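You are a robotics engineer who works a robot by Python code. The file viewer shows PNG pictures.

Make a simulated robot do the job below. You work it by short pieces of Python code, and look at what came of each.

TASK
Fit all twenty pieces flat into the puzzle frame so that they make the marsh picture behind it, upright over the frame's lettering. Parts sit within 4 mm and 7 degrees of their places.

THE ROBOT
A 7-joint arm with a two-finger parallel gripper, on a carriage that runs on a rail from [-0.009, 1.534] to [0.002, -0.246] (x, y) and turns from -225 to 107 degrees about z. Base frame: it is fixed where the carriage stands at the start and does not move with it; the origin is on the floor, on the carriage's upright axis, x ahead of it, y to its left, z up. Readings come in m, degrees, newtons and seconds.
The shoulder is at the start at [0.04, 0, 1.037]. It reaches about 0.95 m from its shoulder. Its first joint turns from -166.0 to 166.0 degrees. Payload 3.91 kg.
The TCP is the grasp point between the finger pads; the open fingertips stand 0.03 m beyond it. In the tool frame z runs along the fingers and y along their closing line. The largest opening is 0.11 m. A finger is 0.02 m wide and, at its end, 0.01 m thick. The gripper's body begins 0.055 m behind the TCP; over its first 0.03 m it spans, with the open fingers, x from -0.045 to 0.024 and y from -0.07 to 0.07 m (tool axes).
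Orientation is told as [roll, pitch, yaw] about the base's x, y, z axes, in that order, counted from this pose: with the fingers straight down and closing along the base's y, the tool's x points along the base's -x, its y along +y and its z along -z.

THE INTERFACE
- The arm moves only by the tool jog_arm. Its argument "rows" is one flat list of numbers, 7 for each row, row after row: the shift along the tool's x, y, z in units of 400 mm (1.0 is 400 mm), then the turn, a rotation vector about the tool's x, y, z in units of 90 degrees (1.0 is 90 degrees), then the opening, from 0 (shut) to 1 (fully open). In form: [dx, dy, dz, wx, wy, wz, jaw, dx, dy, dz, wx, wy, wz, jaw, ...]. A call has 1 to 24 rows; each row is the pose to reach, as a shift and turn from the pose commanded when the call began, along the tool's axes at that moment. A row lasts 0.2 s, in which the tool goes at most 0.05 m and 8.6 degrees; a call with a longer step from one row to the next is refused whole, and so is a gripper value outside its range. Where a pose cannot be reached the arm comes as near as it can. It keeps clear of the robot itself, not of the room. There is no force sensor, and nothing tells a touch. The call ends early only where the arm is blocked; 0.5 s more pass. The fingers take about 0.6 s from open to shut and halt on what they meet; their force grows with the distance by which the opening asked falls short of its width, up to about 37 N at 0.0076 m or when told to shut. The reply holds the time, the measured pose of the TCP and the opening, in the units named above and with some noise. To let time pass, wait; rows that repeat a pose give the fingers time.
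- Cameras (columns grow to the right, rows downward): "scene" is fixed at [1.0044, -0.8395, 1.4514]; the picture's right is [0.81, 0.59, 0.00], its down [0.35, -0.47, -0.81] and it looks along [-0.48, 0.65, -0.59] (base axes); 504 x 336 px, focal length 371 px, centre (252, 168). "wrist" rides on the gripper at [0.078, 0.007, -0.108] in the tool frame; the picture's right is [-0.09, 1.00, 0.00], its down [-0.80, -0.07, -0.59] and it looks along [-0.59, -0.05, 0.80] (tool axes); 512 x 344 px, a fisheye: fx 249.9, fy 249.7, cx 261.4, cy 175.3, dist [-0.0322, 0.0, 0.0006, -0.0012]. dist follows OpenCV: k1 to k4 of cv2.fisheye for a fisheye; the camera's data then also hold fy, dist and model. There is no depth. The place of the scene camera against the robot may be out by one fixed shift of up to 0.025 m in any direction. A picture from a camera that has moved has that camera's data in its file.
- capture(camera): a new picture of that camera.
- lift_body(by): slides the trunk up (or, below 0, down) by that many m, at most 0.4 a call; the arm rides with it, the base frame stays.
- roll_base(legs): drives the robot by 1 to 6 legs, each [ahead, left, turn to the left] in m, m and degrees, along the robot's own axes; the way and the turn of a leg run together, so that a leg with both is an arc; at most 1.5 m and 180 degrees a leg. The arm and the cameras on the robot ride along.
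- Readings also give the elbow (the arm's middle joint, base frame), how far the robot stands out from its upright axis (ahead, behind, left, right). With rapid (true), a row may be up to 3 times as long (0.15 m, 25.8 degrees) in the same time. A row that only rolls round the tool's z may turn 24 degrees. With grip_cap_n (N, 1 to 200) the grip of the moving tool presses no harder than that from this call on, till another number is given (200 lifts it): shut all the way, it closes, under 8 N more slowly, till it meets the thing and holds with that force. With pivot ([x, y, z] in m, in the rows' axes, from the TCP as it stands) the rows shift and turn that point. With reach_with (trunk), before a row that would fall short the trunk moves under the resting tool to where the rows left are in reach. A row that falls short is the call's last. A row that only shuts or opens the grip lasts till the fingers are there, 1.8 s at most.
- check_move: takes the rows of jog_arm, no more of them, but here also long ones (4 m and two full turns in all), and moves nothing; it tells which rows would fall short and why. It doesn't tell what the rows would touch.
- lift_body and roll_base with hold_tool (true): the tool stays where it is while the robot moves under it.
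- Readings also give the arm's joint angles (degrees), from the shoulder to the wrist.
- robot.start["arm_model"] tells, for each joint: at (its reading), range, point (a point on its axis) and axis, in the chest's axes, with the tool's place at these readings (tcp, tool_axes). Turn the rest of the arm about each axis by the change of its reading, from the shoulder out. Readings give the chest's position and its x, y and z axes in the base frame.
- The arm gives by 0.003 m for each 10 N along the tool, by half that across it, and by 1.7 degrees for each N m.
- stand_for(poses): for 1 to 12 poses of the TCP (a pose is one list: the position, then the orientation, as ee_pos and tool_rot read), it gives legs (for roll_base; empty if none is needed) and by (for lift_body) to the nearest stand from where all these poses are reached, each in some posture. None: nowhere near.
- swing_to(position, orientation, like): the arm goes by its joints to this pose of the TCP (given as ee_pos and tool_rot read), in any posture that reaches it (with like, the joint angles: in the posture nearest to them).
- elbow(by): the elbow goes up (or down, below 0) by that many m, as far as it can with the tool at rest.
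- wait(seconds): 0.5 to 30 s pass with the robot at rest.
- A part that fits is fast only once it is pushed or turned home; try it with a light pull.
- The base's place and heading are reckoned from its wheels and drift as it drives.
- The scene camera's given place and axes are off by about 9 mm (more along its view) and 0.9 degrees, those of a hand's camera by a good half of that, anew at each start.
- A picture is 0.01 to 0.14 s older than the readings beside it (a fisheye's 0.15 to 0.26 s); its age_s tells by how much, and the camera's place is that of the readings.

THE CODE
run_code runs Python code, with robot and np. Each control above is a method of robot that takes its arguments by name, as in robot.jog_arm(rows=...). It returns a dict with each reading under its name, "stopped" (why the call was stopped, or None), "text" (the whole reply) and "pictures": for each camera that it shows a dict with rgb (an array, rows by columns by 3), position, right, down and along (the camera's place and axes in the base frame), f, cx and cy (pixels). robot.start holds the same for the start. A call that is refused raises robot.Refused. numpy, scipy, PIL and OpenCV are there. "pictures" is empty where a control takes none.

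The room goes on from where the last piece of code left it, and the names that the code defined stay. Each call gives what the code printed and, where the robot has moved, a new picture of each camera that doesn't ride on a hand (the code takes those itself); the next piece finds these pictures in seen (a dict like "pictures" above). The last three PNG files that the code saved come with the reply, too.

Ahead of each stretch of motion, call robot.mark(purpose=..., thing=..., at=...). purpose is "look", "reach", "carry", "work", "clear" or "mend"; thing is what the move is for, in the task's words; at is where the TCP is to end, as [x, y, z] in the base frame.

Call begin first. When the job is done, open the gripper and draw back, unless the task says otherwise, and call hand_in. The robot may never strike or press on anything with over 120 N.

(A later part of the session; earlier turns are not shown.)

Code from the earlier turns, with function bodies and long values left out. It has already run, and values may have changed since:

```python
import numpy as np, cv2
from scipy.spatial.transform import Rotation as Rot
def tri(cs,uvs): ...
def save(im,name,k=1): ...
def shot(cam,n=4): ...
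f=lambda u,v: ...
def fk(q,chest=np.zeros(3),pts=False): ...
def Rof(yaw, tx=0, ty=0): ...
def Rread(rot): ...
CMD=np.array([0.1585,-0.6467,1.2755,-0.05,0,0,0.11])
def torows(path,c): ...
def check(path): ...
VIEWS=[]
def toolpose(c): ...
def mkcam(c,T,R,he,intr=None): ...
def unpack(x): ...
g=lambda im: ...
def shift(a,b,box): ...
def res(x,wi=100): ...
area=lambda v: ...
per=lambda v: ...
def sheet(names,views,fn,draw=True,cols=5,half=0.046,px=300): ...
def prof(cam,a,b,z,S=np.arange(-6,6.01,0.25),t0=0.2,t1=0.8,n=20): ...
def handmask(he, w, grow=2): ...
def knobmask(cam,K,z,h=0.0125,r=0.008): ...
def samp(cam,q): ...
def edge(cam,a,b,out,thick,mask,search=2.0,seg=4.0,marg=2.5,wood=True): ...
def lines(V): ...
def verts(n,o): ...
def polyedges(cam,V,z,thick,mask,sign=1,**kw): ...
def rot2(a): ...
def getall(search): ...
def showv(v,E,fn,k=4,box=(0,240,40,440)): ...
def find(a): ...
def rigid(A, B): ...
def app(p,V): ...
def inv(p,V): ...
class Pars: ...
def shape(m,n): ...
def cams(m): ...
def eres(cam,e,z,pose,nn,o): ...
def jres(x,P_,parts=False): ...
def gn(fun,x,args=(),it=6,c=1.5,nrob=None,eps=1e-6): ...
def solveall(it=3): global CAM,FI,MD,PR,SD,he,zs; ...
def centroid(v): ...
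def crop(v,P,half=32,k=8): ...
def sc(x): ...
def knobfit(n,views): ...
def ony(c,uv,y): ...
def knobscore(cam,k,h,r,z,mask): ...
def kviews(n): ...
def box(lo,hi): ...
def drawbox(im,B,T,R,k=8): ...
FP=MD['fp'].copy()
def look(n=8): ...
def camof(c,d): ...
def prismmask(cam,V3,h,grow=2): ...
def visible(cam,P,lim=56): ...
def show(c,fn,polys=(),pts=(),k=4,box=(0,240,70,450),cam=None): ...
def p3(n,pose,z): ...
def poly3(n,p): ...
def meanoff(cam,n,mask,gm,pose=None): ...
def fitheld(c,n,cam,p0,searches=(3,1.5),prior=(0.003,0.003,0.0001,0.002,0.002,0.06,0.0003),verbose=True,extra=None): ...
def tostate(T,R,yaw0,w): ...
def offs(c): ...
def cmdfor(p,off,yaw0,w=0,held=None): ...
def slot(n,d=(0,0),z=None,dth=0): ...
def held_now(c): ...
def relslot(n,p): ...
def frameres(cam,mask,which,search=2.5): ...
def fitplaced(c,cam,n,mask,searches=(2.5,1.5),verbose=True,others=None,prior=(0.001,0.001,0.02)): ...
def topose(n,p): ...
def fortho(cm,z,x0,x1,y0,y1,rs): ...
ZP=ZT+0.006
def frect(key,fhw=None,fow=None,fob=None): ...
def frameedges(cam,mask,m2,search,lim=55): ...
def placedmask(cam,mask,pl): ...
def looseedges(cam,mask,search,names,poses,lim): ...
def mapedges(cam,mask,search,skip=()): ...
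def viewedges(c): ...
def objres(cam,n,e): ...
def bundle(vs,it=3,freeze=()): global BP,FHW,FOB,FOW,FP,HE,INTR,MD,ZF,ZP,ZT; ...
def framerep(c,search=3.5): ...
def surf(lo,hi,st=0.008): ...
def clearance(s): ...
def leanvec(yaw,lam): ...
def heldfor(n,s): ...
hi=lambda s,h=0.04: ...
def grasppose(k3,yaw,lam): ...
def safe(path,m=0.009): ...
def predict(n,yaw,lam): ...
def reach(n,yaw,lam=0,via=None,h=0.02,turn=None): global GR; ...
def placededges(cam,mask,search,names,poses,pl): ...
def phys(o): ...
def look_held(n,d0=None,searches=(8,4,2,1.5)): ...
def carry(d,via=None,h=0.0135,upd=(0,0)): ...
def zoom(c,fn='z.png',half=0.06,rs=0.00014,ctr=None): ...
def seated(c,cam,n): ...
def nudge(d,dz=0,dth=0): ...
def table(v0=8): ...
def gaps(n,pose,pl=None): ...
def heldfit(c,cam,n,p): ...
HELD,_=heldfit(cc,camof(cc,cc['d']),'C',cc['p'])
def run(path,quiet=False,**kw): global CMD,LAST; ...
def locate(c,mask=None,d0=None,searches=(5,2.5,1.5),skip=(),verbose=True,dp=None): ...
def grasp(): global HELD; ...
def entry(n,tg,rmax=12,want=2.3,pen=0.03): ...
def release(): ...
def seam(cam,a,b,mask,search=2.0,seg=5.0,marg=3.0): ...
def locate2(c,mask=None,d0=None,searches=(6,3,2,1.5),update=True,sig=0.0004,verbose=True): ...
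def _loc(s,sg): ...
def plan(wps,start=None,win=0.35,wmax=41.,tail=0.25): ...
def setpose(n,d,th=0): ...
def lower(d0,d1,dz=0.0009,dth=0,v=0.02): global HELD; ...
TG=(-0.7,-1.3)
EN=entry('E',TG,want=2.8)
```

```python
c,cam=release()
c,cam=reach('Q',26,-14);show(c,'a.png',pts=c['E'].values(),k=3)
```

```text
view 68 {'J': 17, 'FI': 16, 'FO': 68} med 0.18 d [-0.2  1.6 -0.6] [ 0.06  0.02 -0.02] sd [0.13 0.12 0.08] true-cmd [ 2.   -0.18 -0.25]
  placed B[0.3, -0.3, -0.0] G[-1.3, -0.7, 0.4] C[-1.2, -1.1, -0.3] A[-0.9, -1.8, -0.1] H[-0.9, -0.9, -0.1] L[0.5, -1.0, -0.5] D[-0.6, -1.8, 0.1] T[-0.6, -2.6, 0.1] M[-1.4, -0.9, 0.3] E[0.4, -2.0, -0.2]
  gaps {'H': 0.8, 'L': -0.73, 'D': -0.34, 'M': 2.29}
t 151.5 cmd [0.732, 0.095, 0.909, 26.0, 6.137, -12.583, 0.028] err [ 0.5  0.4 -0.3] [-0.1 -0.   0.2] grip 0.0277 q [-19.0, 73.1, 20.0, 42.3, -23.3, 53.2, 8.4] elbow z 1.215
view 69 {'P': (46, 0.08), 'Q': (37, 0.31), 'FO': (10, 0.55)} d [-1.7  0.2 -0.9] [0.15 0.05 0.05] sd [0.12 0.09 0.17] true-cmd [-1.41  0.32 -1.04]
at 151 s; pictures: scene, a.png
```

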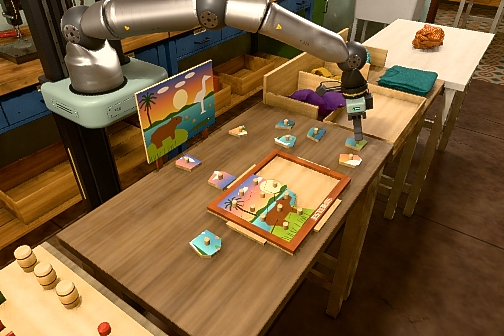

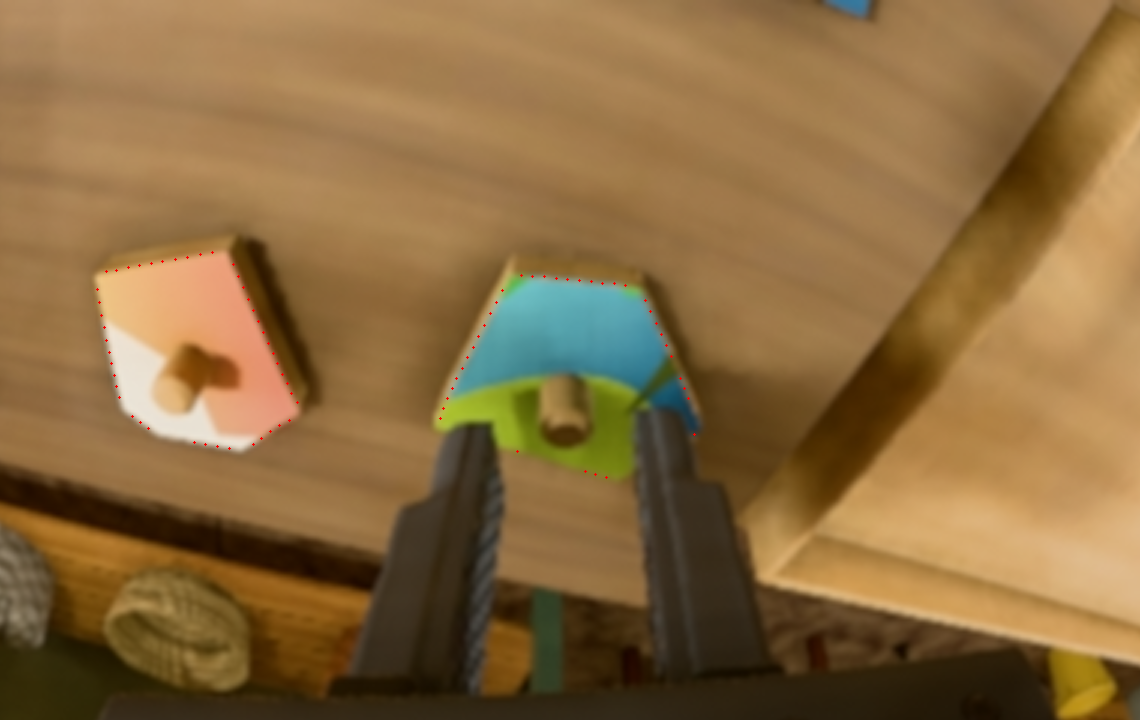

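```python
TG=(0.0,-1.3);EN=entry('Q',TG,rmax=14,want=2.6)
c,cam=grasp();c,cam=carry(EN,upd=(-0.004,-0.004))
```

```text
entry [-2.17 11.01] {'b': 2.31, 'E': 2.38} | target (0.0, -1.3) {'b': 0.14, 'L': 0.37, 'D': 0.47, 'E': 0.04}
t 153.7 cmd [0.734, 0.095, 0.891, 26.0, 6.137, -12.583, 0.0] err [ 0.7 -1.1  0.1] [-0.1 -0.   0.2] grip 0.0109 q [-19.1, 75.4, 19.9, 40.3, -23.3, 52.7, 7.8] elbow z 1.2008
view 70 {'P': (45, 0.11)} d [-2.  -0.2 -0.6] [ 0.07  0.15 -0.01] sd [0.2  0.1  0.26] true-cmd [-0.34 -1.47 -0.18]
 piece Q [17 14 16  3  4] dx mm [ 0.97 -0.28 -0.24] [ 0.03 -0.24  0.14] inset 0.19 sd [0.34 0.14 0.42] 0.17 med 0.58
 held at [1.85, -0.68, 34.9]
t 157.1 cmd [0.738, -0.204, 0.91, -36.504, -7.946, -11.029, 0.0] err [ 1.5 -2.5 -0.7] [0.2 0.  0.3] grip 0.0109 q [-4.3, 60.3, 1.9, 66.3, -15.0, 44.0, 51.2] elbow z 1.2932
view 71 {'FI': 30, 'FO': 42} med 0.14 d [-0.2  2.3 -1.7] [ 0.1   0.02 -0.07] sd [0.2  0.15 0.13] true-cmd [ 1.01  0.3  -2.05]
  placed A[-0.8, -1.8, -0.1] H[-0.6, -1.2, 0.1] L[0.4, -1.0, -0.2] T[-0.5, -2.6, 0.3] M[-1.6, -0.6, -0.2] E[0.8, -2.1, -0.2]
 by grip [-1.280e+00  1.189e+01  1.152e+01  2.500e-01 -1.000e-02  1.000e-02] by sight [-1.16 11.47 11.48  0.43  0.25 -0.19] gaps {'b': 1.24, 'E': 3.18}
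at 157 s; pictures: scene, g.png, a.png
```

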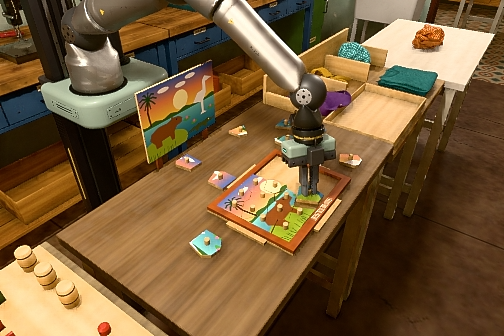

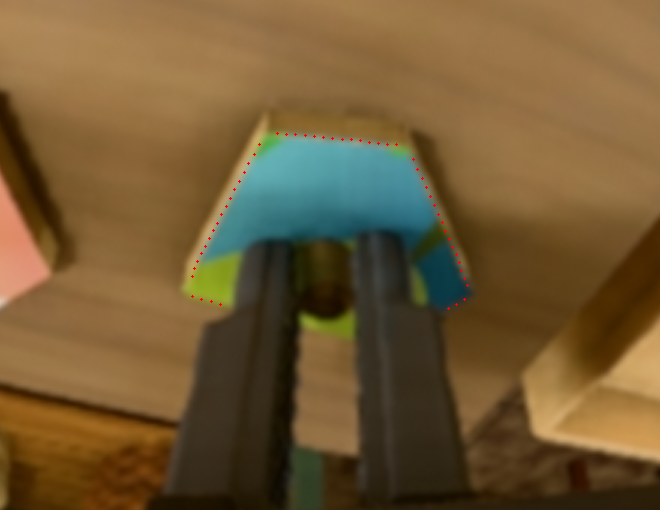

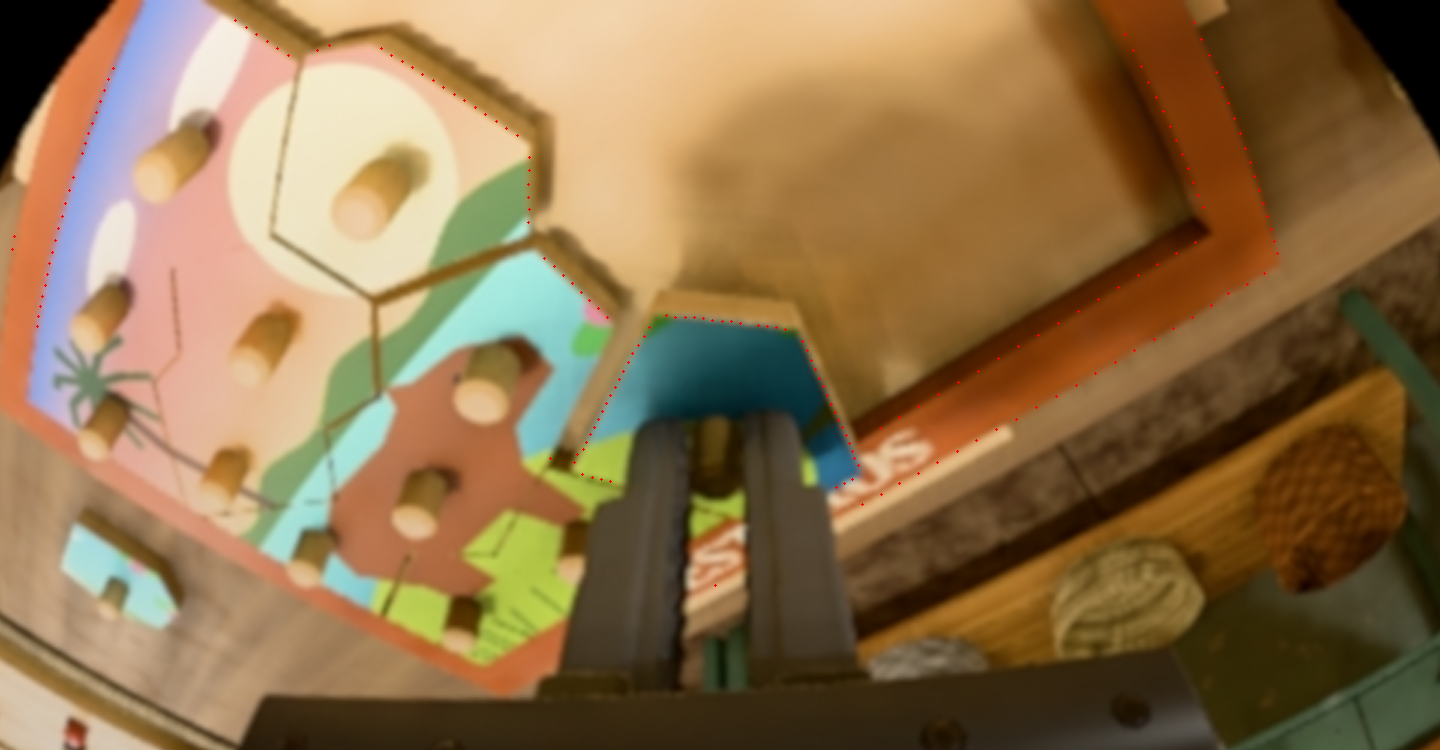

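```python
c,cam=lower((-2.3,12),(-0.4,-1.3))
```

```text
t 159.2 cmd [0.739, -0.217, 0.9, -36.388, -8.177, -11.037, 0.0] err [-0.9 -0.3  0.2] [ 0.4 -0.   0.2] grip 0.0109 q [-3.2, 61.1, 1.9, 66.4, -14.9, 42.8, 50.3] elbow z 1.2847
view 72 {'FI': 31, 'FO': 42} med 0.15 d [-0.1  2.2 -1.6] [-0.01  0.09 -0.03] sd [0.19 0.17 0.13] true-cmd [ 0.27  1.13 -1.07]
  placed A[-0.7, -1.8, -0.1] H[-0.5, -1.3, 0.2] L[0.3, -1.0, -0.1] T[-0.4, -2.6, 0.4] M[-1.4, -0.6, -0.2] E[0.5, -2.2, 0.4]
 by grip [-1.14 -0.35  1.86  0.2   0.01 -0.08] by sight [-0.84 -0.37  1.82  0.2  -0.06 -0.25] gaps {'b': 0.91, 'L': 1.31, 'D': 1.56, 'E': -0.55}
 if flat [ 0.25 -1.38  0.1   0.01 -0.01 -0.19] gaps {'b': -0.16, 'L': 0.04, 'D': 0.23, 'E': 0.13}
at 159 s; pictures: scene, z.png
```

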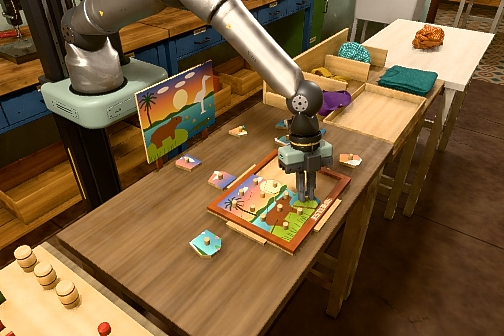

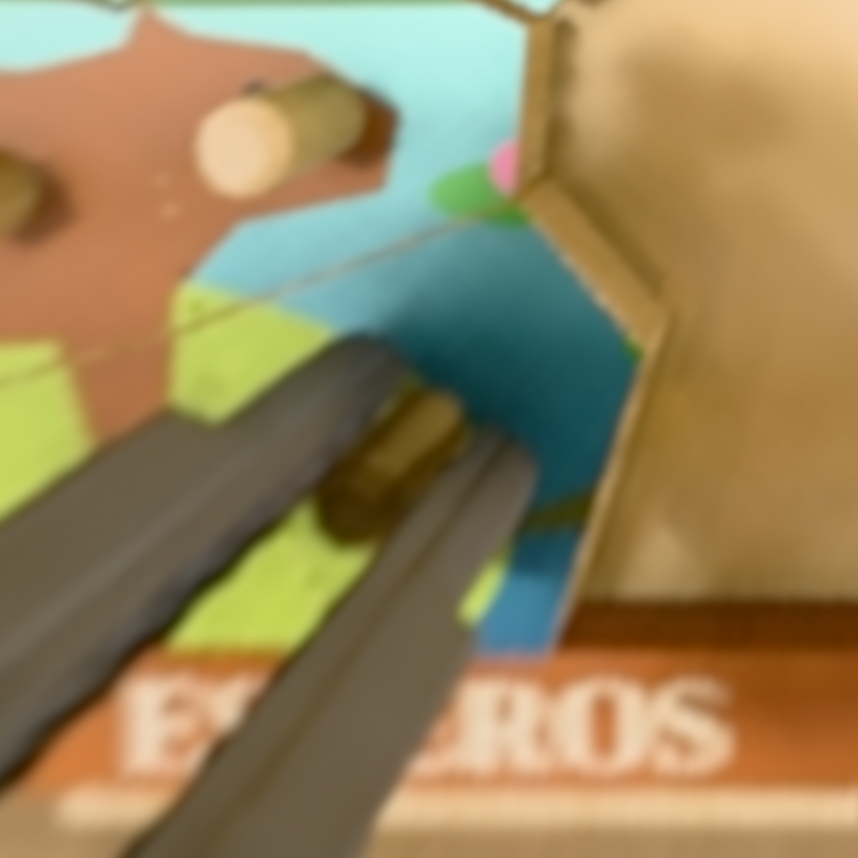

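```python
c,cam=release();zoom(c)
c,cam=reach('I',-12,33);show(c,'a.png',pts=c['E'].values(),k=3)
```

```text
view 73 {'FI': 30, 'FO': 40} med 0.19 d [ 0.   2.3 -1. ] [-0.03  0.08 -0.04] sd [0.17 0.16 0.13] true-cmd [ 0.28  0.81 -0.83]
  placed A[-0.7, -1.8, -0.1] H[-0.4, -1.4, 0.3] L[0.2, -1.0, -0.0] D[-0.6, -1.4, 0.2] T[-0.4, -2.6, 0.5] M[-1.4, -0.6, -0.2] E[0.4, -2.2, 0.6] Q[-1.4, -0.8, -0.1]
  gaps {'b': 1.51, 'L': 0.89, 'D': 1.02, 'E': -1.21}
t 162.8 cmd [0.421, -0.265, 0.908, -12.0, 6.861, 32.279, 0.028] err [1.9 0.1 0.7] [-0.1  0.   0.2] grip 0.0278 q [20.4, 46.1, 18.6, 108.3, -9.8, 60.8, 16.0] elbow z 1.375
view 74 {'I': (31, 0.1), 'N': (24, 0.08), 'FO': (7, 0.22)} d [ 0.9  1.3 -0.1] [-0.18  0.03 -0.12] sd [0.11 0.11 0.23] true-cmd [2.24 1.32 0.8 ]
at 163 s; pictures: scene, z.png, a.png
```

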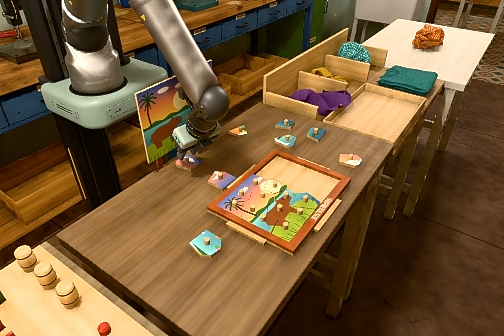

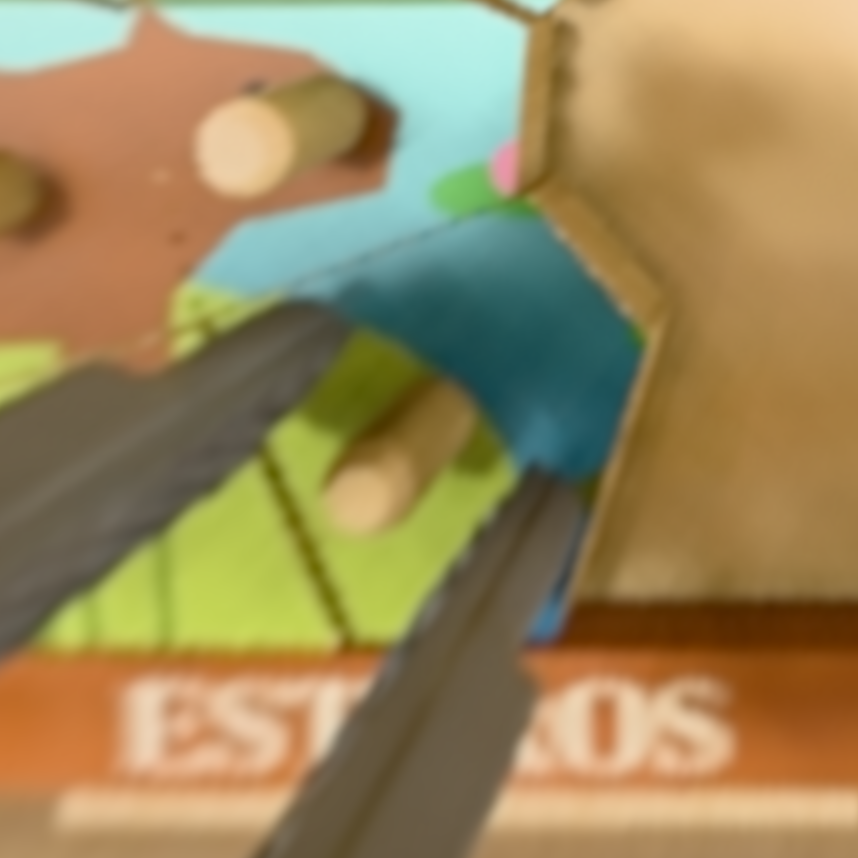

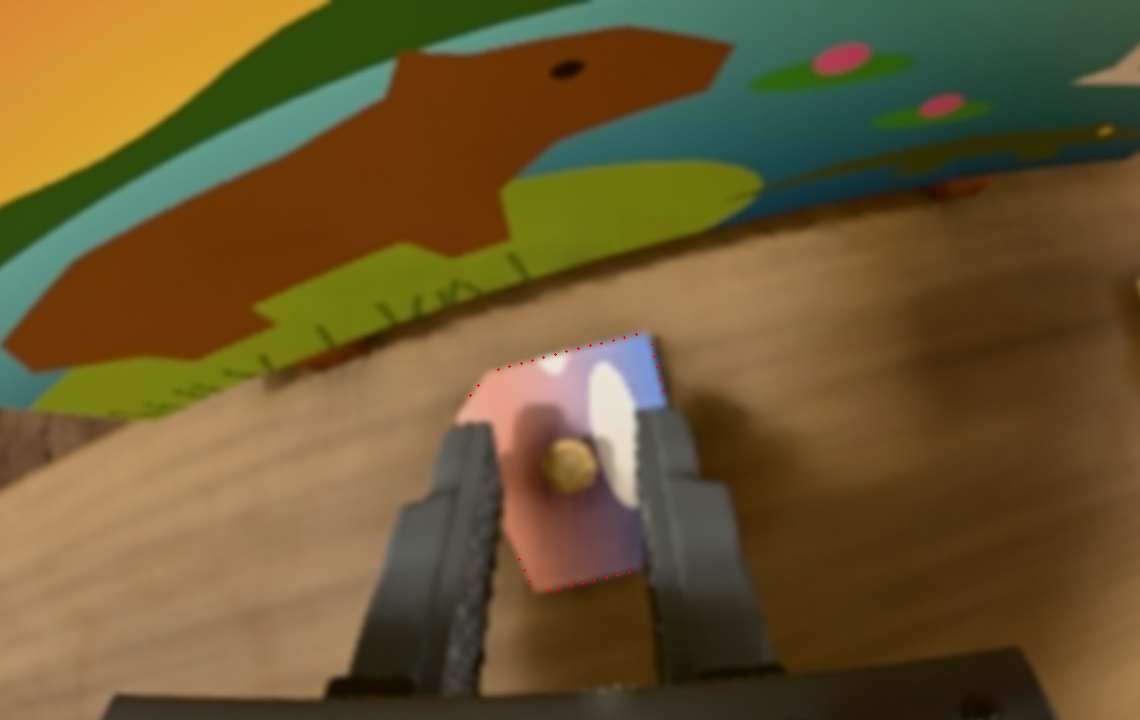

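```python
TG=(-0.3,-1.3);EN=entry('I',TG,want=2.6)
c,cam=grasp();c,cam=carry(EN,upd=(0.015,0),h=0.0145)
```

```text
entry [2.32 5.19] {'t': 2.46, 'M': 1.91} | target (-0.3, -1.3) {'t': -0.16, 'T': 1.47, 'M': -1.02}
t 165.3 cmd [0.42, -0.265, 0.888, -12.0, 6.861, 32.279, 0.0] err [ 0.8 -0.9  1.4] [0.1 0.3 0.1] grip 0.0107 q [19.9, 48.5, 17.9, 107.8, -10.4, 59.2, 15.9] elbow z 1.3617
view 75 {'N': (26, 0.09), 'FO': (4, 0.16)} d [ 1.2  0.7 -0.7] [-0.12  0.03 -0.  ] sd [0.38 0.37 0.43] true-cmd [2.43 0.6  1.29]
 piece I [ 6  5 19 21  3] dx mm [ 0.85 -0.13 -0.37] [0.01 0.   0.34] inset 0.05 sd [0.06 0.06 0.57] 0.15 med 0.24
 held at [-7.06, 0.05, 34.9]
t 169.3 cmd [0.615, -0.156, 0.909, 81.435, -32.962, 4.592, 0.0] err [ 2.3 -0.4  0.2] [0.  0.2 0.1] grip 0.0107 q [-3.3, 60.3, 24.7, 77.8, -53.2, 74.3, -33.1] elbow z 1.295
view 76 {'N': 22, 'J': 25, 'FI': 11, 'FO': 65} med 0.21 d [ 0.1  1.9 -0.2] [ 0.06 -0.19  0.21] sd [0.07 0.17 0.09] true-cmd [2.19 1.58 0.02]
  placed B[0.3, -0.4, -0.0] G[-1.3, -0.7, 0.2] C[-1.2, -1.1, -0.2] A[-0.6, -1.8, -0.1] H[-0.8, -1.4, 0.2] L[0.1, -0.9, 0.0] D[-0.7, -1.6, 0.1] T[-0.2, -2.7, 0.4] M[-2.0, -0.7, 0.1] E[0.3, -2.3, 0.5] Q[-2.1, -0.4, 0.2]
 by grip [ 3.23  6.17 13.86  0.02 -0.35  0.12] by sight [ 2.290e+00  6.200e+00  1.386e+01 -1.000e-02 -3.400e-01  2.800e-01] gaps {'t': 2.29, 'M': 2.34}
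at 169 s; pictures: scene, g.png, a.png
```

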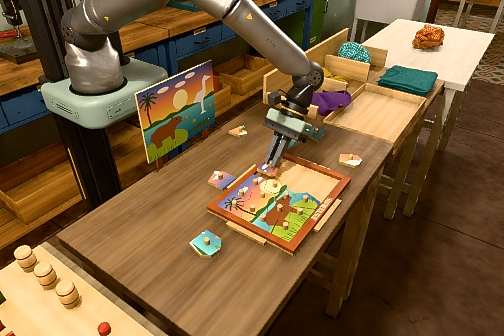

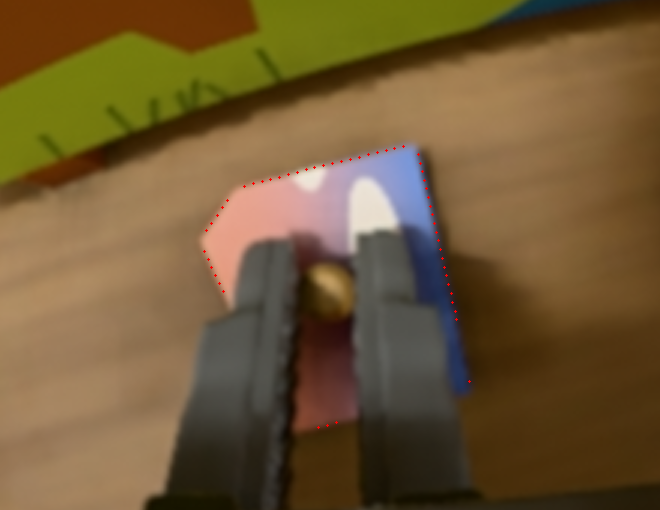

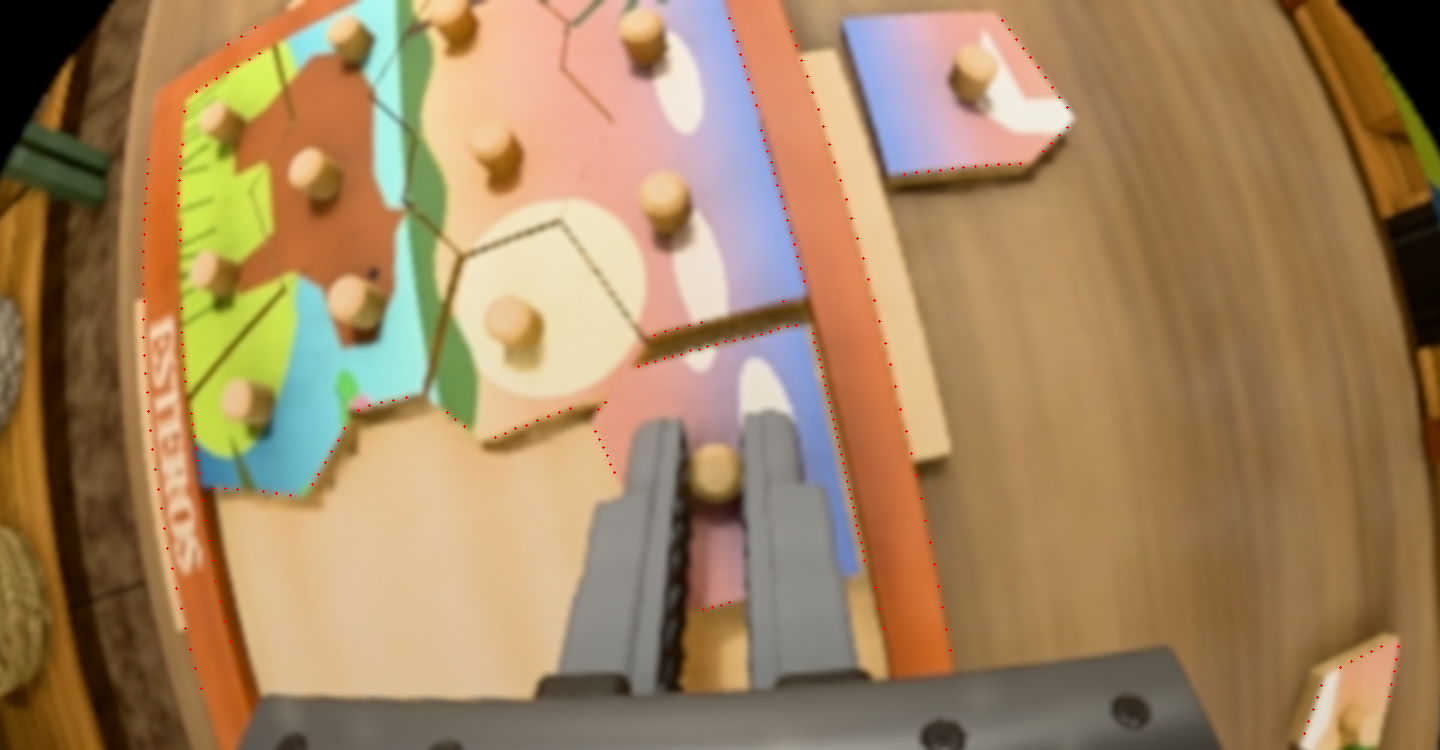

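```python
VIEWS[-1]['q']=VIEWS[-1]['p']
c,cam=lower((2.3,6.0),(-0.3,-1.3))
```

```text
t 171.0 cmd [0.611, -0.164, 0.896, 81.415, -32.976, 4.971, 0.0] err [ 0.  -2.9 -0.2] [-0.  -0.3  0.3] grip 0.0107 q [-2.8, 60.7, 24.0, 79.3, -53.8, 72.3, -32.3] elbow z 1.2925
view 77 {'N': 22, 'J': 26, 'FI': 7, 'FO': 60} med 0.21 d [ 0.4  2.8 -1.2] [-0.07 -0.01 -0.04] sd [0.06 0.17 0.08] true-cmd [ 1.53  1.14 -0.73]
  placed B[0.3, -0.4, -0.0] C[-1.3, -1.1, -0.1] A[-0.6, -1.9, -0.1] H[-1.0, -1.3, 0.2] L[0.0, -0.9, 0.1] D[-0.7, -1.7, 0.0] T[-0.2, -2.9, 0.3] M[-2.1, -0.7, 0.2] E[0.4, -2.4, 0.4] Q[-2.2, -0.4, 0.2]
 by grip [-0.79 -1.76  0.15 -0.06 -0.31 -0.06] by sight [-0.69 -1.64  0.16 -0.06 -0.31 -0.28] gaps {'t': -0.69, 'T': 1.37, 'M': -1.4}
 if flat [-0.68 -1.6   0.1  -0.   -0.   -0.3 ] gaps {'t': -0.68, 'T': 1.42, 'M': -1.37}
at 171 s; pictures: scene, z.png
```

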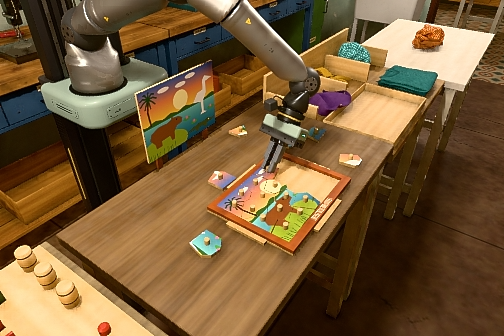

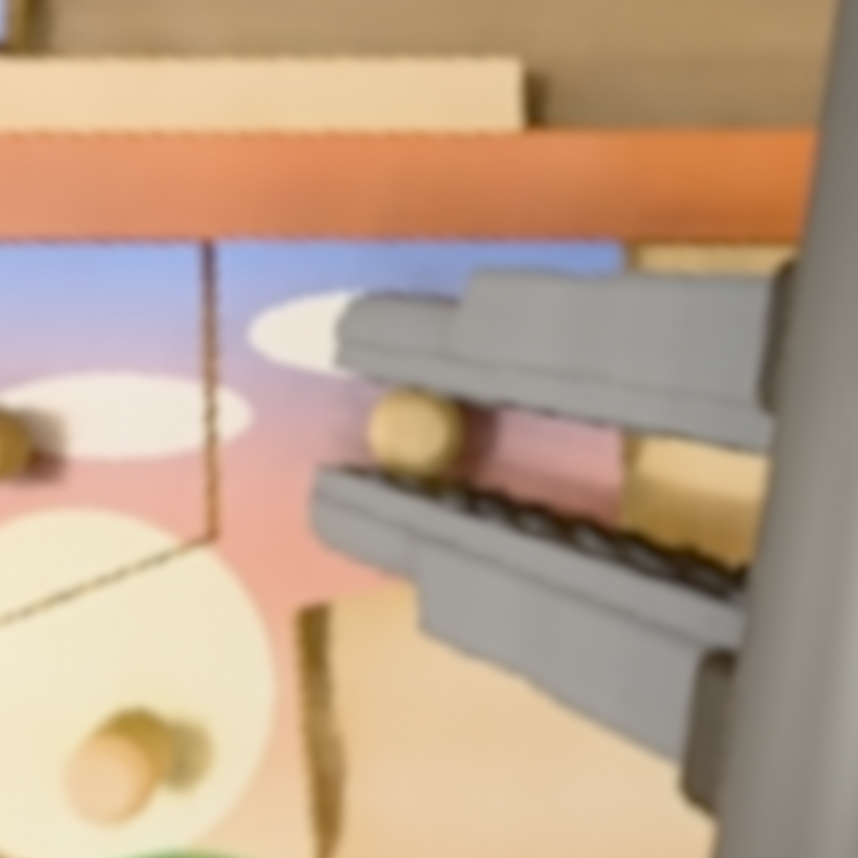

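```python
c,cam=release()
c,cam=reach('P',19,-10)
TG=(-0.9,-1.0);EN=entry('P',TG,want=2.9)
c,cam=grasp();c,cam=carry(EN,upd=(-0.004,-0.002),h=0.0145)
```

```text
view 78 {'N': 22, 'J': 26, 'FI': 8, 'FO': 58} med 0.22 d [ 0.8  3.1 -1.5] [-0.04  0.08 -0.17] sd [0.07 0.15 0.08] true-cmd [ 1.66  1.05 -1.21]
  placed B[0.3, -0.4, -0.1] C[-1.3, -1.0, -0.0] A[-0.6, -1.9, -0.1] H[-1.0, -1.4, 0.2] L[-0.0, -0.9, 0.1] D[-0.8, -1.9, -0.0] T[-0.3, -2.6, 0.2] M[-2.0, -1.0, 0.2] E[0.4, -2.3, 0.4] Q[-2.2, -0.3, 0.2] I[-0.6, -2.0, 0.2]
  gaps {'t': -0.59, 'T': 0.86, 'M': -1.38}
t 175.0 cmd [0.752, 0.007, 0.908, 19.0, 3.256, -9.455, 0.028] err [ 1.6 -2.7  0.7] [-0.2  0.2  0.2] grip 0.0279 q [-10.0, 73.3, 26.1, 42.7, -29.1, 58.4, 10.2] elbow z 1.2147
view 79 {'P': (36, 0.18), 'R': (18, 0.08), 'FI': (29, 0.1), 'FO': (32, 0.53)} d [-1.3  0.8 -2.8] [-0.08 -0.18  0.07] sd [0.09 0.08 0.09] true-cmd [ 0.44 -1.49 -1.38]
 entry [0.95 1.36] {'M': 2.31, 'I': 2.45} | target (-0.9, -1.0) {'M': 0.12, 'I': 0.14}
t 177.6 cmd [0.752, 0.009, 0.891, 19.0, 3.256, -9.455, 0.0] err [ 1.2 -0.8  0.6] [-0.1  0.1 -0.2] grip 0.0109 q [-9.9, 75.7, 28.2, 41.3, -32.0, 58.2, 11.7] elbow z 1.1962
view 80 {'R': (18, 0.08), 'FI': (27, 0.17), 'FO': (31, 0.26)} d [-1.2  1.4 -0.9] [-0.26  0.08 -0.03] sd [0.11 0.14 0.18] true-cmd [ 0.27  0.22 -1.38]
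 piece P [20 18  0  4  0 16] dx mm [0.57 0.05 0.2 ] [ 0.    0.01 -0.06] inset 0.03 sd [0.27 0.07 0.34] 0.13 med 0.37
 held at [1.14, -0.13, 33.11]
t 181.2 cmd [0.655, -0.165, 0.91, 93.294, 10.077, 0.036, 0.0] err [ 0.6 -2.5  0.1] [-0.1  0.  -0.2] grip 0.0109 q [24.1, 64.0, 47.4, 80.1, -40.4, 53.2, -64.9] elbow z 1.2808
view 81 {'J': 15, 'FI': 36, 'FO': 55} med 0.16 d [ 0.   0.4 -0.4] [ 0.06  0.07 -0.  ] sd [0.15 0.16 0.09] true-cmd [ 0.46 -1.64 -0.59]
  placed H[-1.1, -1.3, 0.1] D[-0.8, -1.3, 0.3] T[-0.5, -2.6, 0.3] M[-1.7, -1.2, 0.4] E[0.4, -2.6, 0.5] Q[-2.0, -0.8, 0.3] I[-0.5, -2.0, -0.3]
 by grip [ 9.800e-01 -3.800e-01  1.464e+01  5.300e-01 -4.000e-02  1.000e-02] by sight [ 0.95 -0.66 14.64  0.81 -0.09  0.14] gaps {'M': 0.49, 'I': 1.8}
at 181 s; pictures: scene, g.png, a.png
```

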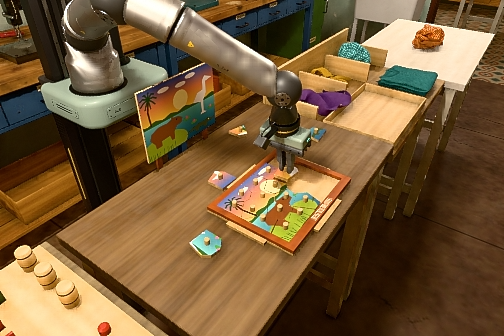

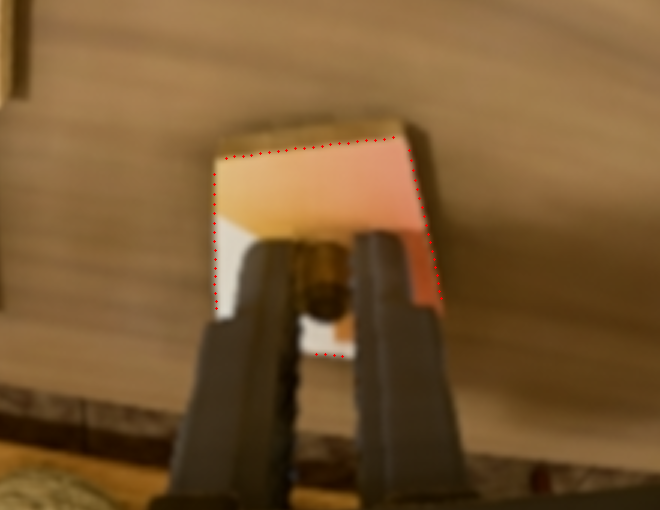

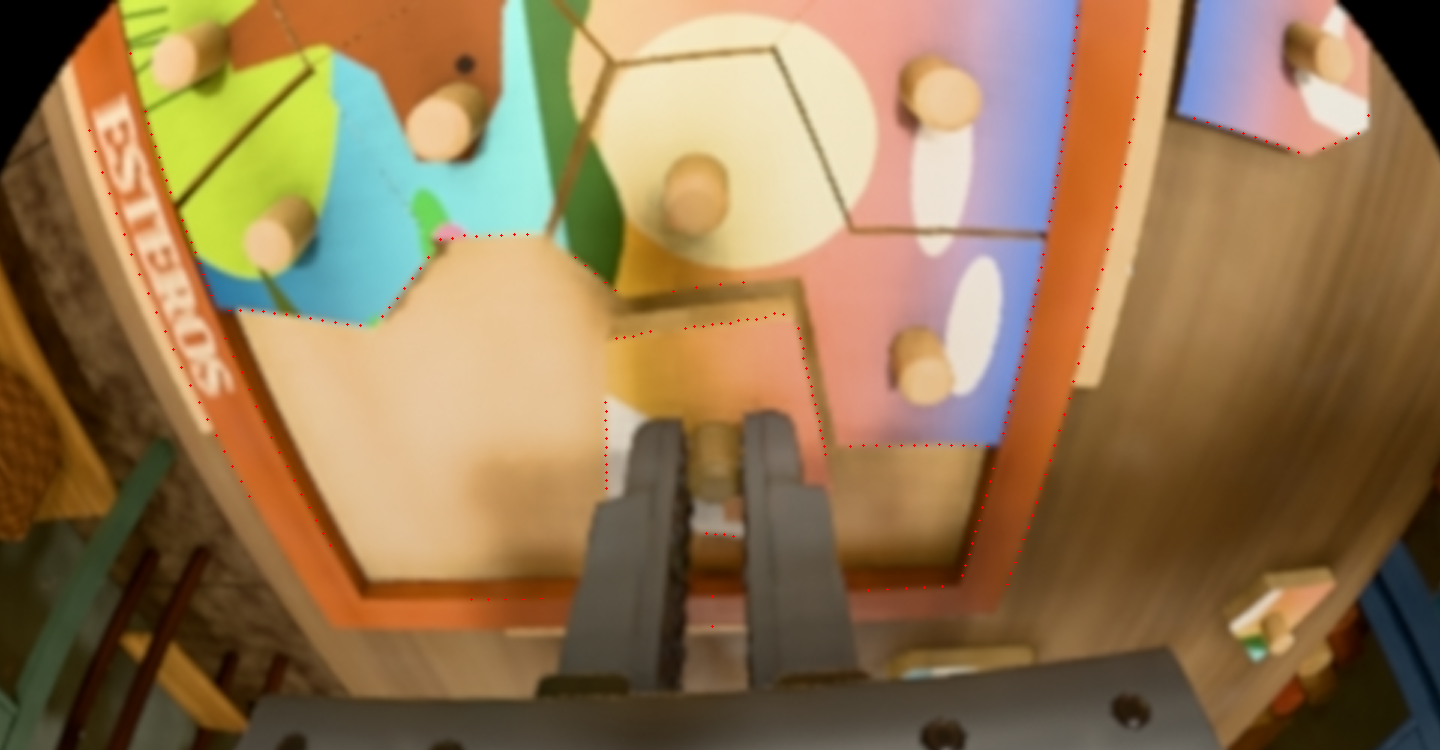

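```python
c,cam=lower((1.5,2.3),(-0.8,-1.1))
```

```text
t 182.9 cmd [0.653, -0.165, 0.897, 93.214, 9.549, 0.061, 0.0] err [-0.3 -1.2 -1.3] [ 0.2 -0.3 -0.2] grip 0.0109 q [23.6, 64.7, 46.2, 80.7, -41.2, 51.5, -64.2] elbow z 1.2755
view 82 {'J': 15, 'FI': 22, 'FO': 45} med 0.2 d [ 0.4  1.  -0. ] [ 0.05  0.08 -0.01] sd [0.14 0.15 0.1 ] true-cmd [ 0.29 -0.64 -0.93]
  placed H[-1.0, -1.3, -0.0] D[-0.8, -1.3, 0.5] T[-0.4, -2.6, 0.3] M[-1.6, -1.2, 0.3] E[0.4, -2.7, 0.4] Q[-2.0, -1.0, 0.3] I[-0.4, -1.9, -0.4]
 by grip [-0.8  -0.02  0.57  0.15 -0.29 -0.02] by sight [-0.86 -0.16  0.56  0.14 -0.29 -0.13] gaps {'M': 1.17, 'I': 0.08}
 if flat [-0.75  0.33  0.1   0.   -0.    0.06] gaps {'M': 1.71, 'I': 0.22}
at 183 s; pictures: scene, z.png
```

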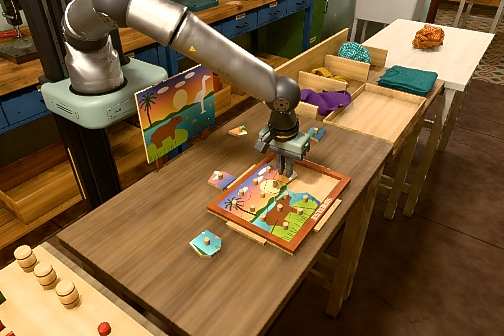

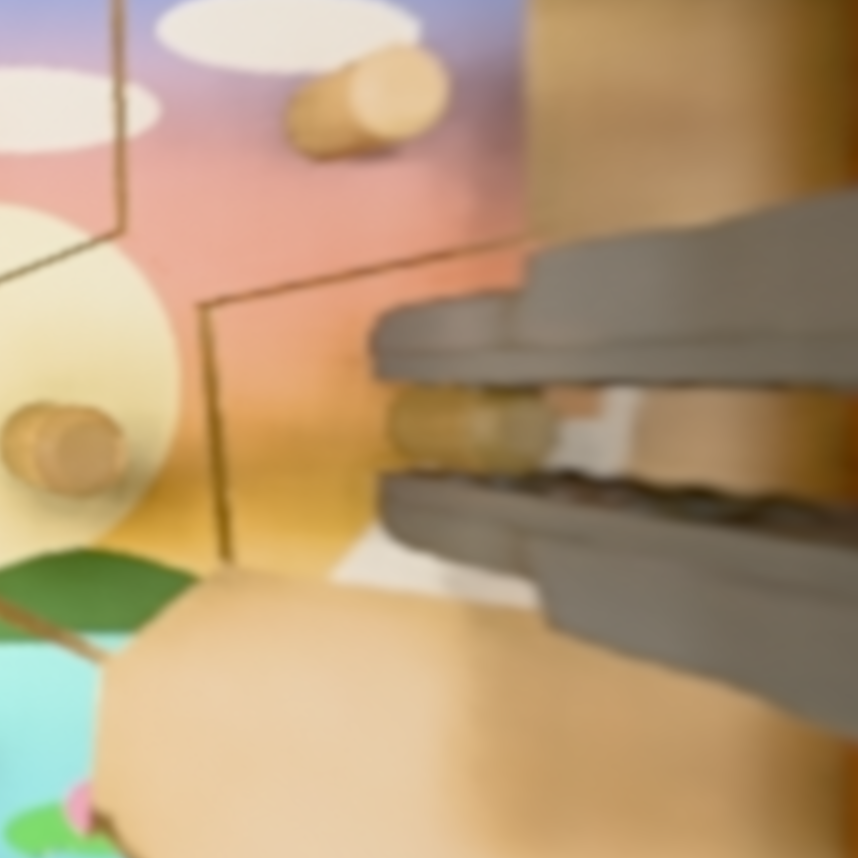

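```python
def nudge(d,dz=0,dth=0):
    n=GR[0];c=VIEWS[-1];s_=CMD.copy();s_[:2]+=rot2(FP[2])@np.array(d)*1e-3;s_[2]+=dz*1e-3
    if dth:
        R=Rot.from_euler('z',dth,degrees=True).as_matrix();k=s_[:3]+Rof(*s_[3:6])@HELD[0];s_=tostate(k+R@(s_[:3]-k),R@Rof(*s_[3:6]),s_[3],0)
    run(plan([(s_,0.015)],win=0.1,tail=0.3));c,cam=look_held(n,d0=c['d'],searches=(4,2,1.5));seated(c,cam,n);zoom(c);return c,cam
c,cam=nudge((0,-1.1),dz=0.2)
c,cam=release()
c,cam=reach('F',85)
TG=(-0.9,-1.3);EN=entry('F',TG,want=2.6)
c,cam=grasp();c,cam=carry(EN,h=0.0145)
```

```text
t 183.6 cmd [0.653, -0.166, 0.897, 93.214, 9.549, 0.061, 0.0] err [-0.4 -0.7 -0.4] [ 0.2 -0.3 -0.2] grip 0.0109 q [23.7, 64.7, 46.2, 80.8, -41.2, 51.5, -64.3] elbow z 1.274
view 83 {'J': 15, 'FI': 20, 'FO': 47} med 0.21 d [ 0.9  0.9 -0. ] [ 0.06  0.07 -0.01] sd [0.14 0.15 0.1 ] true-cmd [ 0.39 -0.54 -1.21]
  placed H[-1.0, -1.3, 0.1] D[-0.8, -1.3, 0.5] T[-0.4, -2.7, 0.3] M[-1.5, -1.4, 0.3] E[0.3, -2.7, 0.2] Q[-2.0, -1.0, 0.2] I[-0.4, -1.9, -0.5]
 by grip [-0.71 -1.01  0.5   0.16 -0.27  0.  ] by sight [-0.81 -1.87  0.5   0.59 -0.22  0.16] gaps {'M': -0.34, 'I': -0.36}
 if flat [-0.72 -0.85  0.11  0.   -0.    0.13] gaps {'M': 0.67, 'I': -0.04}
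view 84 {'J': 14, 'FI': 27, 'FO': 47} med 0.24 d [ 0.3  0.7 -0.1] [ 0.08  0.11 -0.  ] sd [0.13 0.15 0.09] true-cmd [ 0.48 -0.42 -1.22]
  placed H[-1.0, -1.6, 0.1] D[-0.7, -1.4, 0.6] T[-0.4, -2.7, 0.3] M[-1.7, -1.2, 0.2] E[0.5, -2.8, 0.1] Q[-2.0, -1.1, 0.2] I[-0.4, -2.0, -0.4] P[-0.9, -1.3, -0.1]
  gaps {'M': 0.02, 'I': -0.26}
t 186.9 cmd [0.64, -0.448, 0.908, 85.0, 0.0, 0.0, 0.028] err [ 1.9 -1.6  0.9] [ 0.1 -0.  -0. ] grip 0.0278 q [42.2, 63.6, 41.0, 74.3, -43.8, 57.9, -79.2] elbow z 1.2823
view 85 {'F': (41, 0.15), 'FO': (6, 0.3)} d [0.1 0.4 1.1] [ 0.01  0.15 -0.08] sd [0.12 0.13 0.24] true-cmd [ 1.48 -1.83  2.12]
 entry [1.95 4.54] {'Q': 1.95, 'P': 2.3} | target (-0.9, -1.3) {'M': 0.82, 'E': 1.66, 'Q': -0.65, 'P': 0.3}
t 189.4 cmd [0.639, -0.445, 0.887, 85.0, 0.0, 0.0, 0.0] err [-0.3 -0.7  1.3] [0.  0.1 0.1] grip 0.0109 q [41.4, 65.0, 39.9, 74.6, -44.5, 56.1, -78.4] elbow z 1.2726
view 86 {} d [0.1 0.4 1.1] [-0.05  0.1  -0.  ] sd [0.8 0.8 0.8] true-cmd [ 0.46 -0.14  3.41]
 piece F [20  3  2  9  7 23] dx mm [ 0.38 -0.48  1.15] [-0.04 -0.02  0.21] inset 0.04 sd [0.06 0.26 0.45] 0.13 med 0.44
 held at [2.0, -0.42, 32.74]
t 193.3 cmd [0.708, -0.171, 0.908, 0.386, 0.255, -0.151, 0.0] err [ 1.4 -1.7 -0.8] [-0.1 -0.  -0.2] grip 0.0108 q [6.5, 63.8, 24.3, 63.2, -25.7, 57.7, 18.9] elbow z 1.2738
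view 87 {'FI': 32, 'FO': 39} med 0.26 d [-0.3  2.2 -0.3] [ 0.11 -0.04  0.42] sd [0.16 0.14 0.11] true-cmd [ 0.82  0.64 -0.47]
  placed K[-0.4, -0.2, 0.0] B[0.2, -0.6, -0.0] G[-1.3, -0.7, -0.1] C[-1.3, -0.9, -0.1] A[-0.8, -1.9, -0.0] H[-0.9, -1.6, 0.2] L[-0.1, -0.9, 0.1] D[-0.7, -1.5, 0.2] T[-0.6, -2.6, 0.3] M[-1.5, -0.9, 0.2] E[0.4, -2.5, 0.2] Q[-2.0, -1.2, 0.3] I[-0.6, -1.9, -0.4] P[-0.8, -1.3, -0.4]
 by grip [ 2.38  5.01 12.31  0.11 -0.23  0.1 ] by sight [ 2.11  4.9  12.29 -0.11 -0.07 -0.44] gaps {'Q': 2.18, 'P': 2.29}
at 193 s; pictures: scene, z.png, g.png, a.png
```

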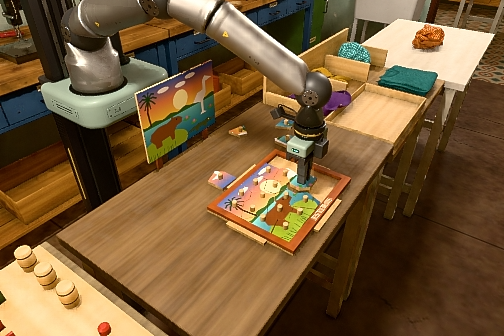

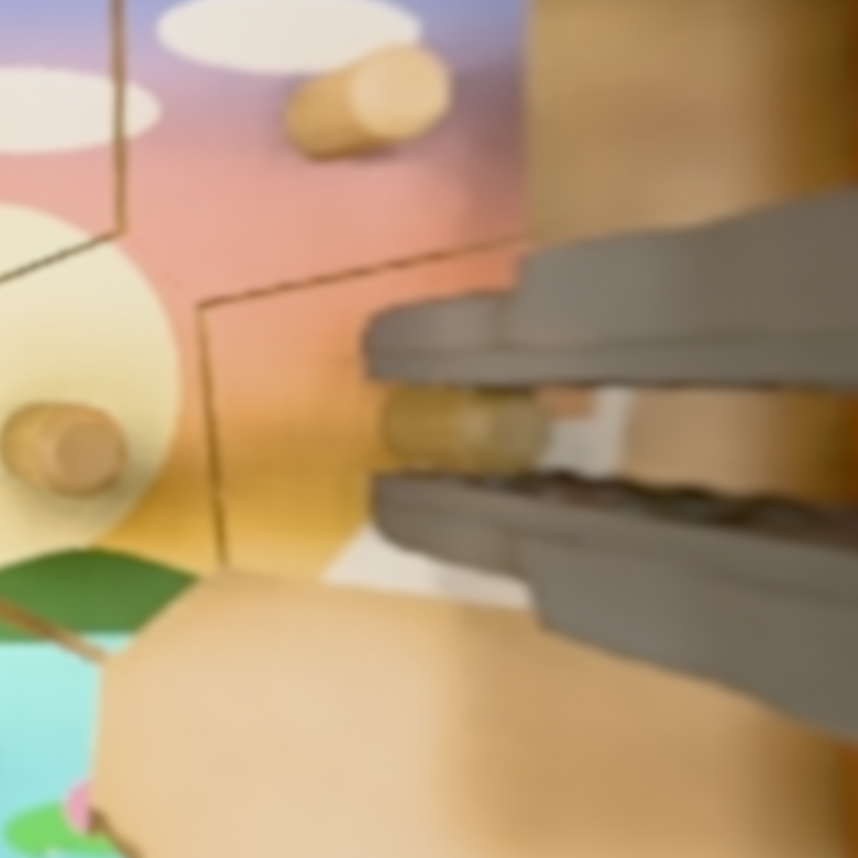

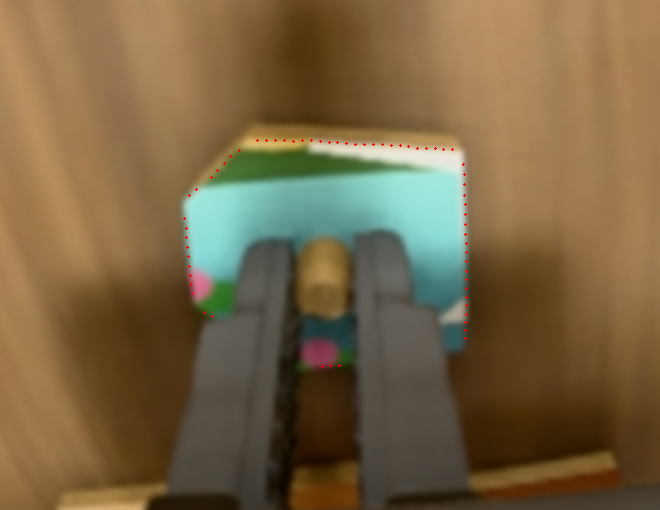

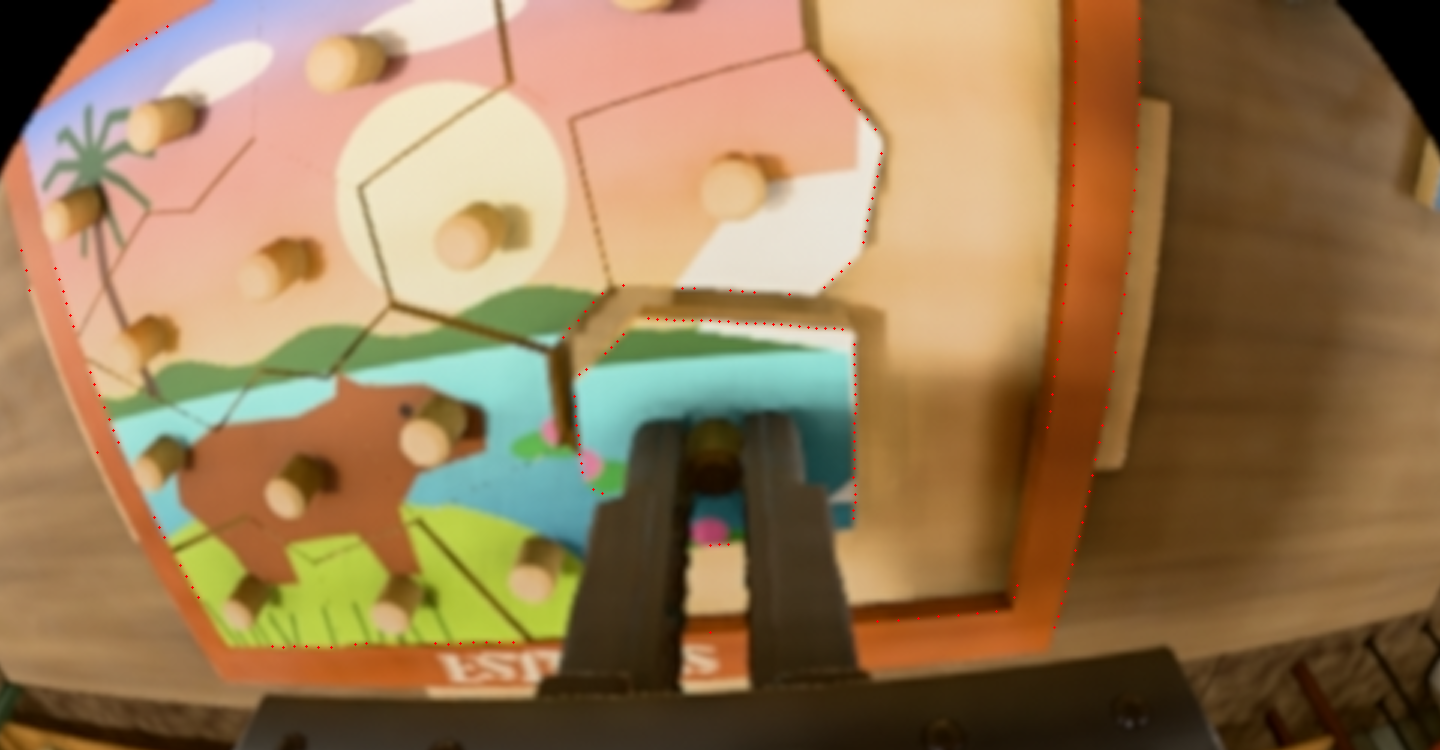

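```python
c,cam=lower((2.0,4.8),(-1.5,-1.4))
```

```text
t 194.9 cmd [0.705, -0.178, 0.896, 0.56, 0.15, 0.085, 0.0] err [ 0.1 -1.9  0.7] [-0.2  0.1 -0.3] grip 0.0108 q [7.0, 64.2, 23.9, 64.2, -25.9, 56.6, 18.4] elbow z 1.2717
view 88 {'FI': 13, 'FO': 35} med 0.24 d [-0.3  2.4 -1.2] [ 0.09 -0.02  0.07] sd [0.16 0.16 0.12] true-cmd [ 0.42  0.11 -0.03]
  placed K[-0.3, -0.1, -0.0] G[-1.3, -0.6, -0.2] C[-1.1, -0.8, -0.1] A[-0.6, -1.9, 0.0] H[-0.7, -1.7, 0.2] L[-0.1, -0.8, 0.1] D[-0.7, -1.6, 0.2] T[-0.8, -2.5, 0.3] M[-1.9, -1.0, 0.0] E[0.4, -2.3, 0.2] Q[-2.0, -1.3, 0.2] I[-0.6, -1.9, -0.4] P[-0.9, -1.3, -0.5]
 by grip [-1.97 -1.98  1.35 -0.11  0.12 -0.33] by sight [-1.3  -1.78  1.31 -0.08  0.41 -0.76] gaps {'M': 0.1, 'E': 0.46, 'Q': -0.75, 'P': -0.04}
 if flat [-1.17 -1.9   0.1   0.    0.   -0.8 ] gaps {'M': 0.12, 'E': 0.35, 'Q': -0.94, 'P': 0.09}
at 195 s; pictures: scene, z.png
```

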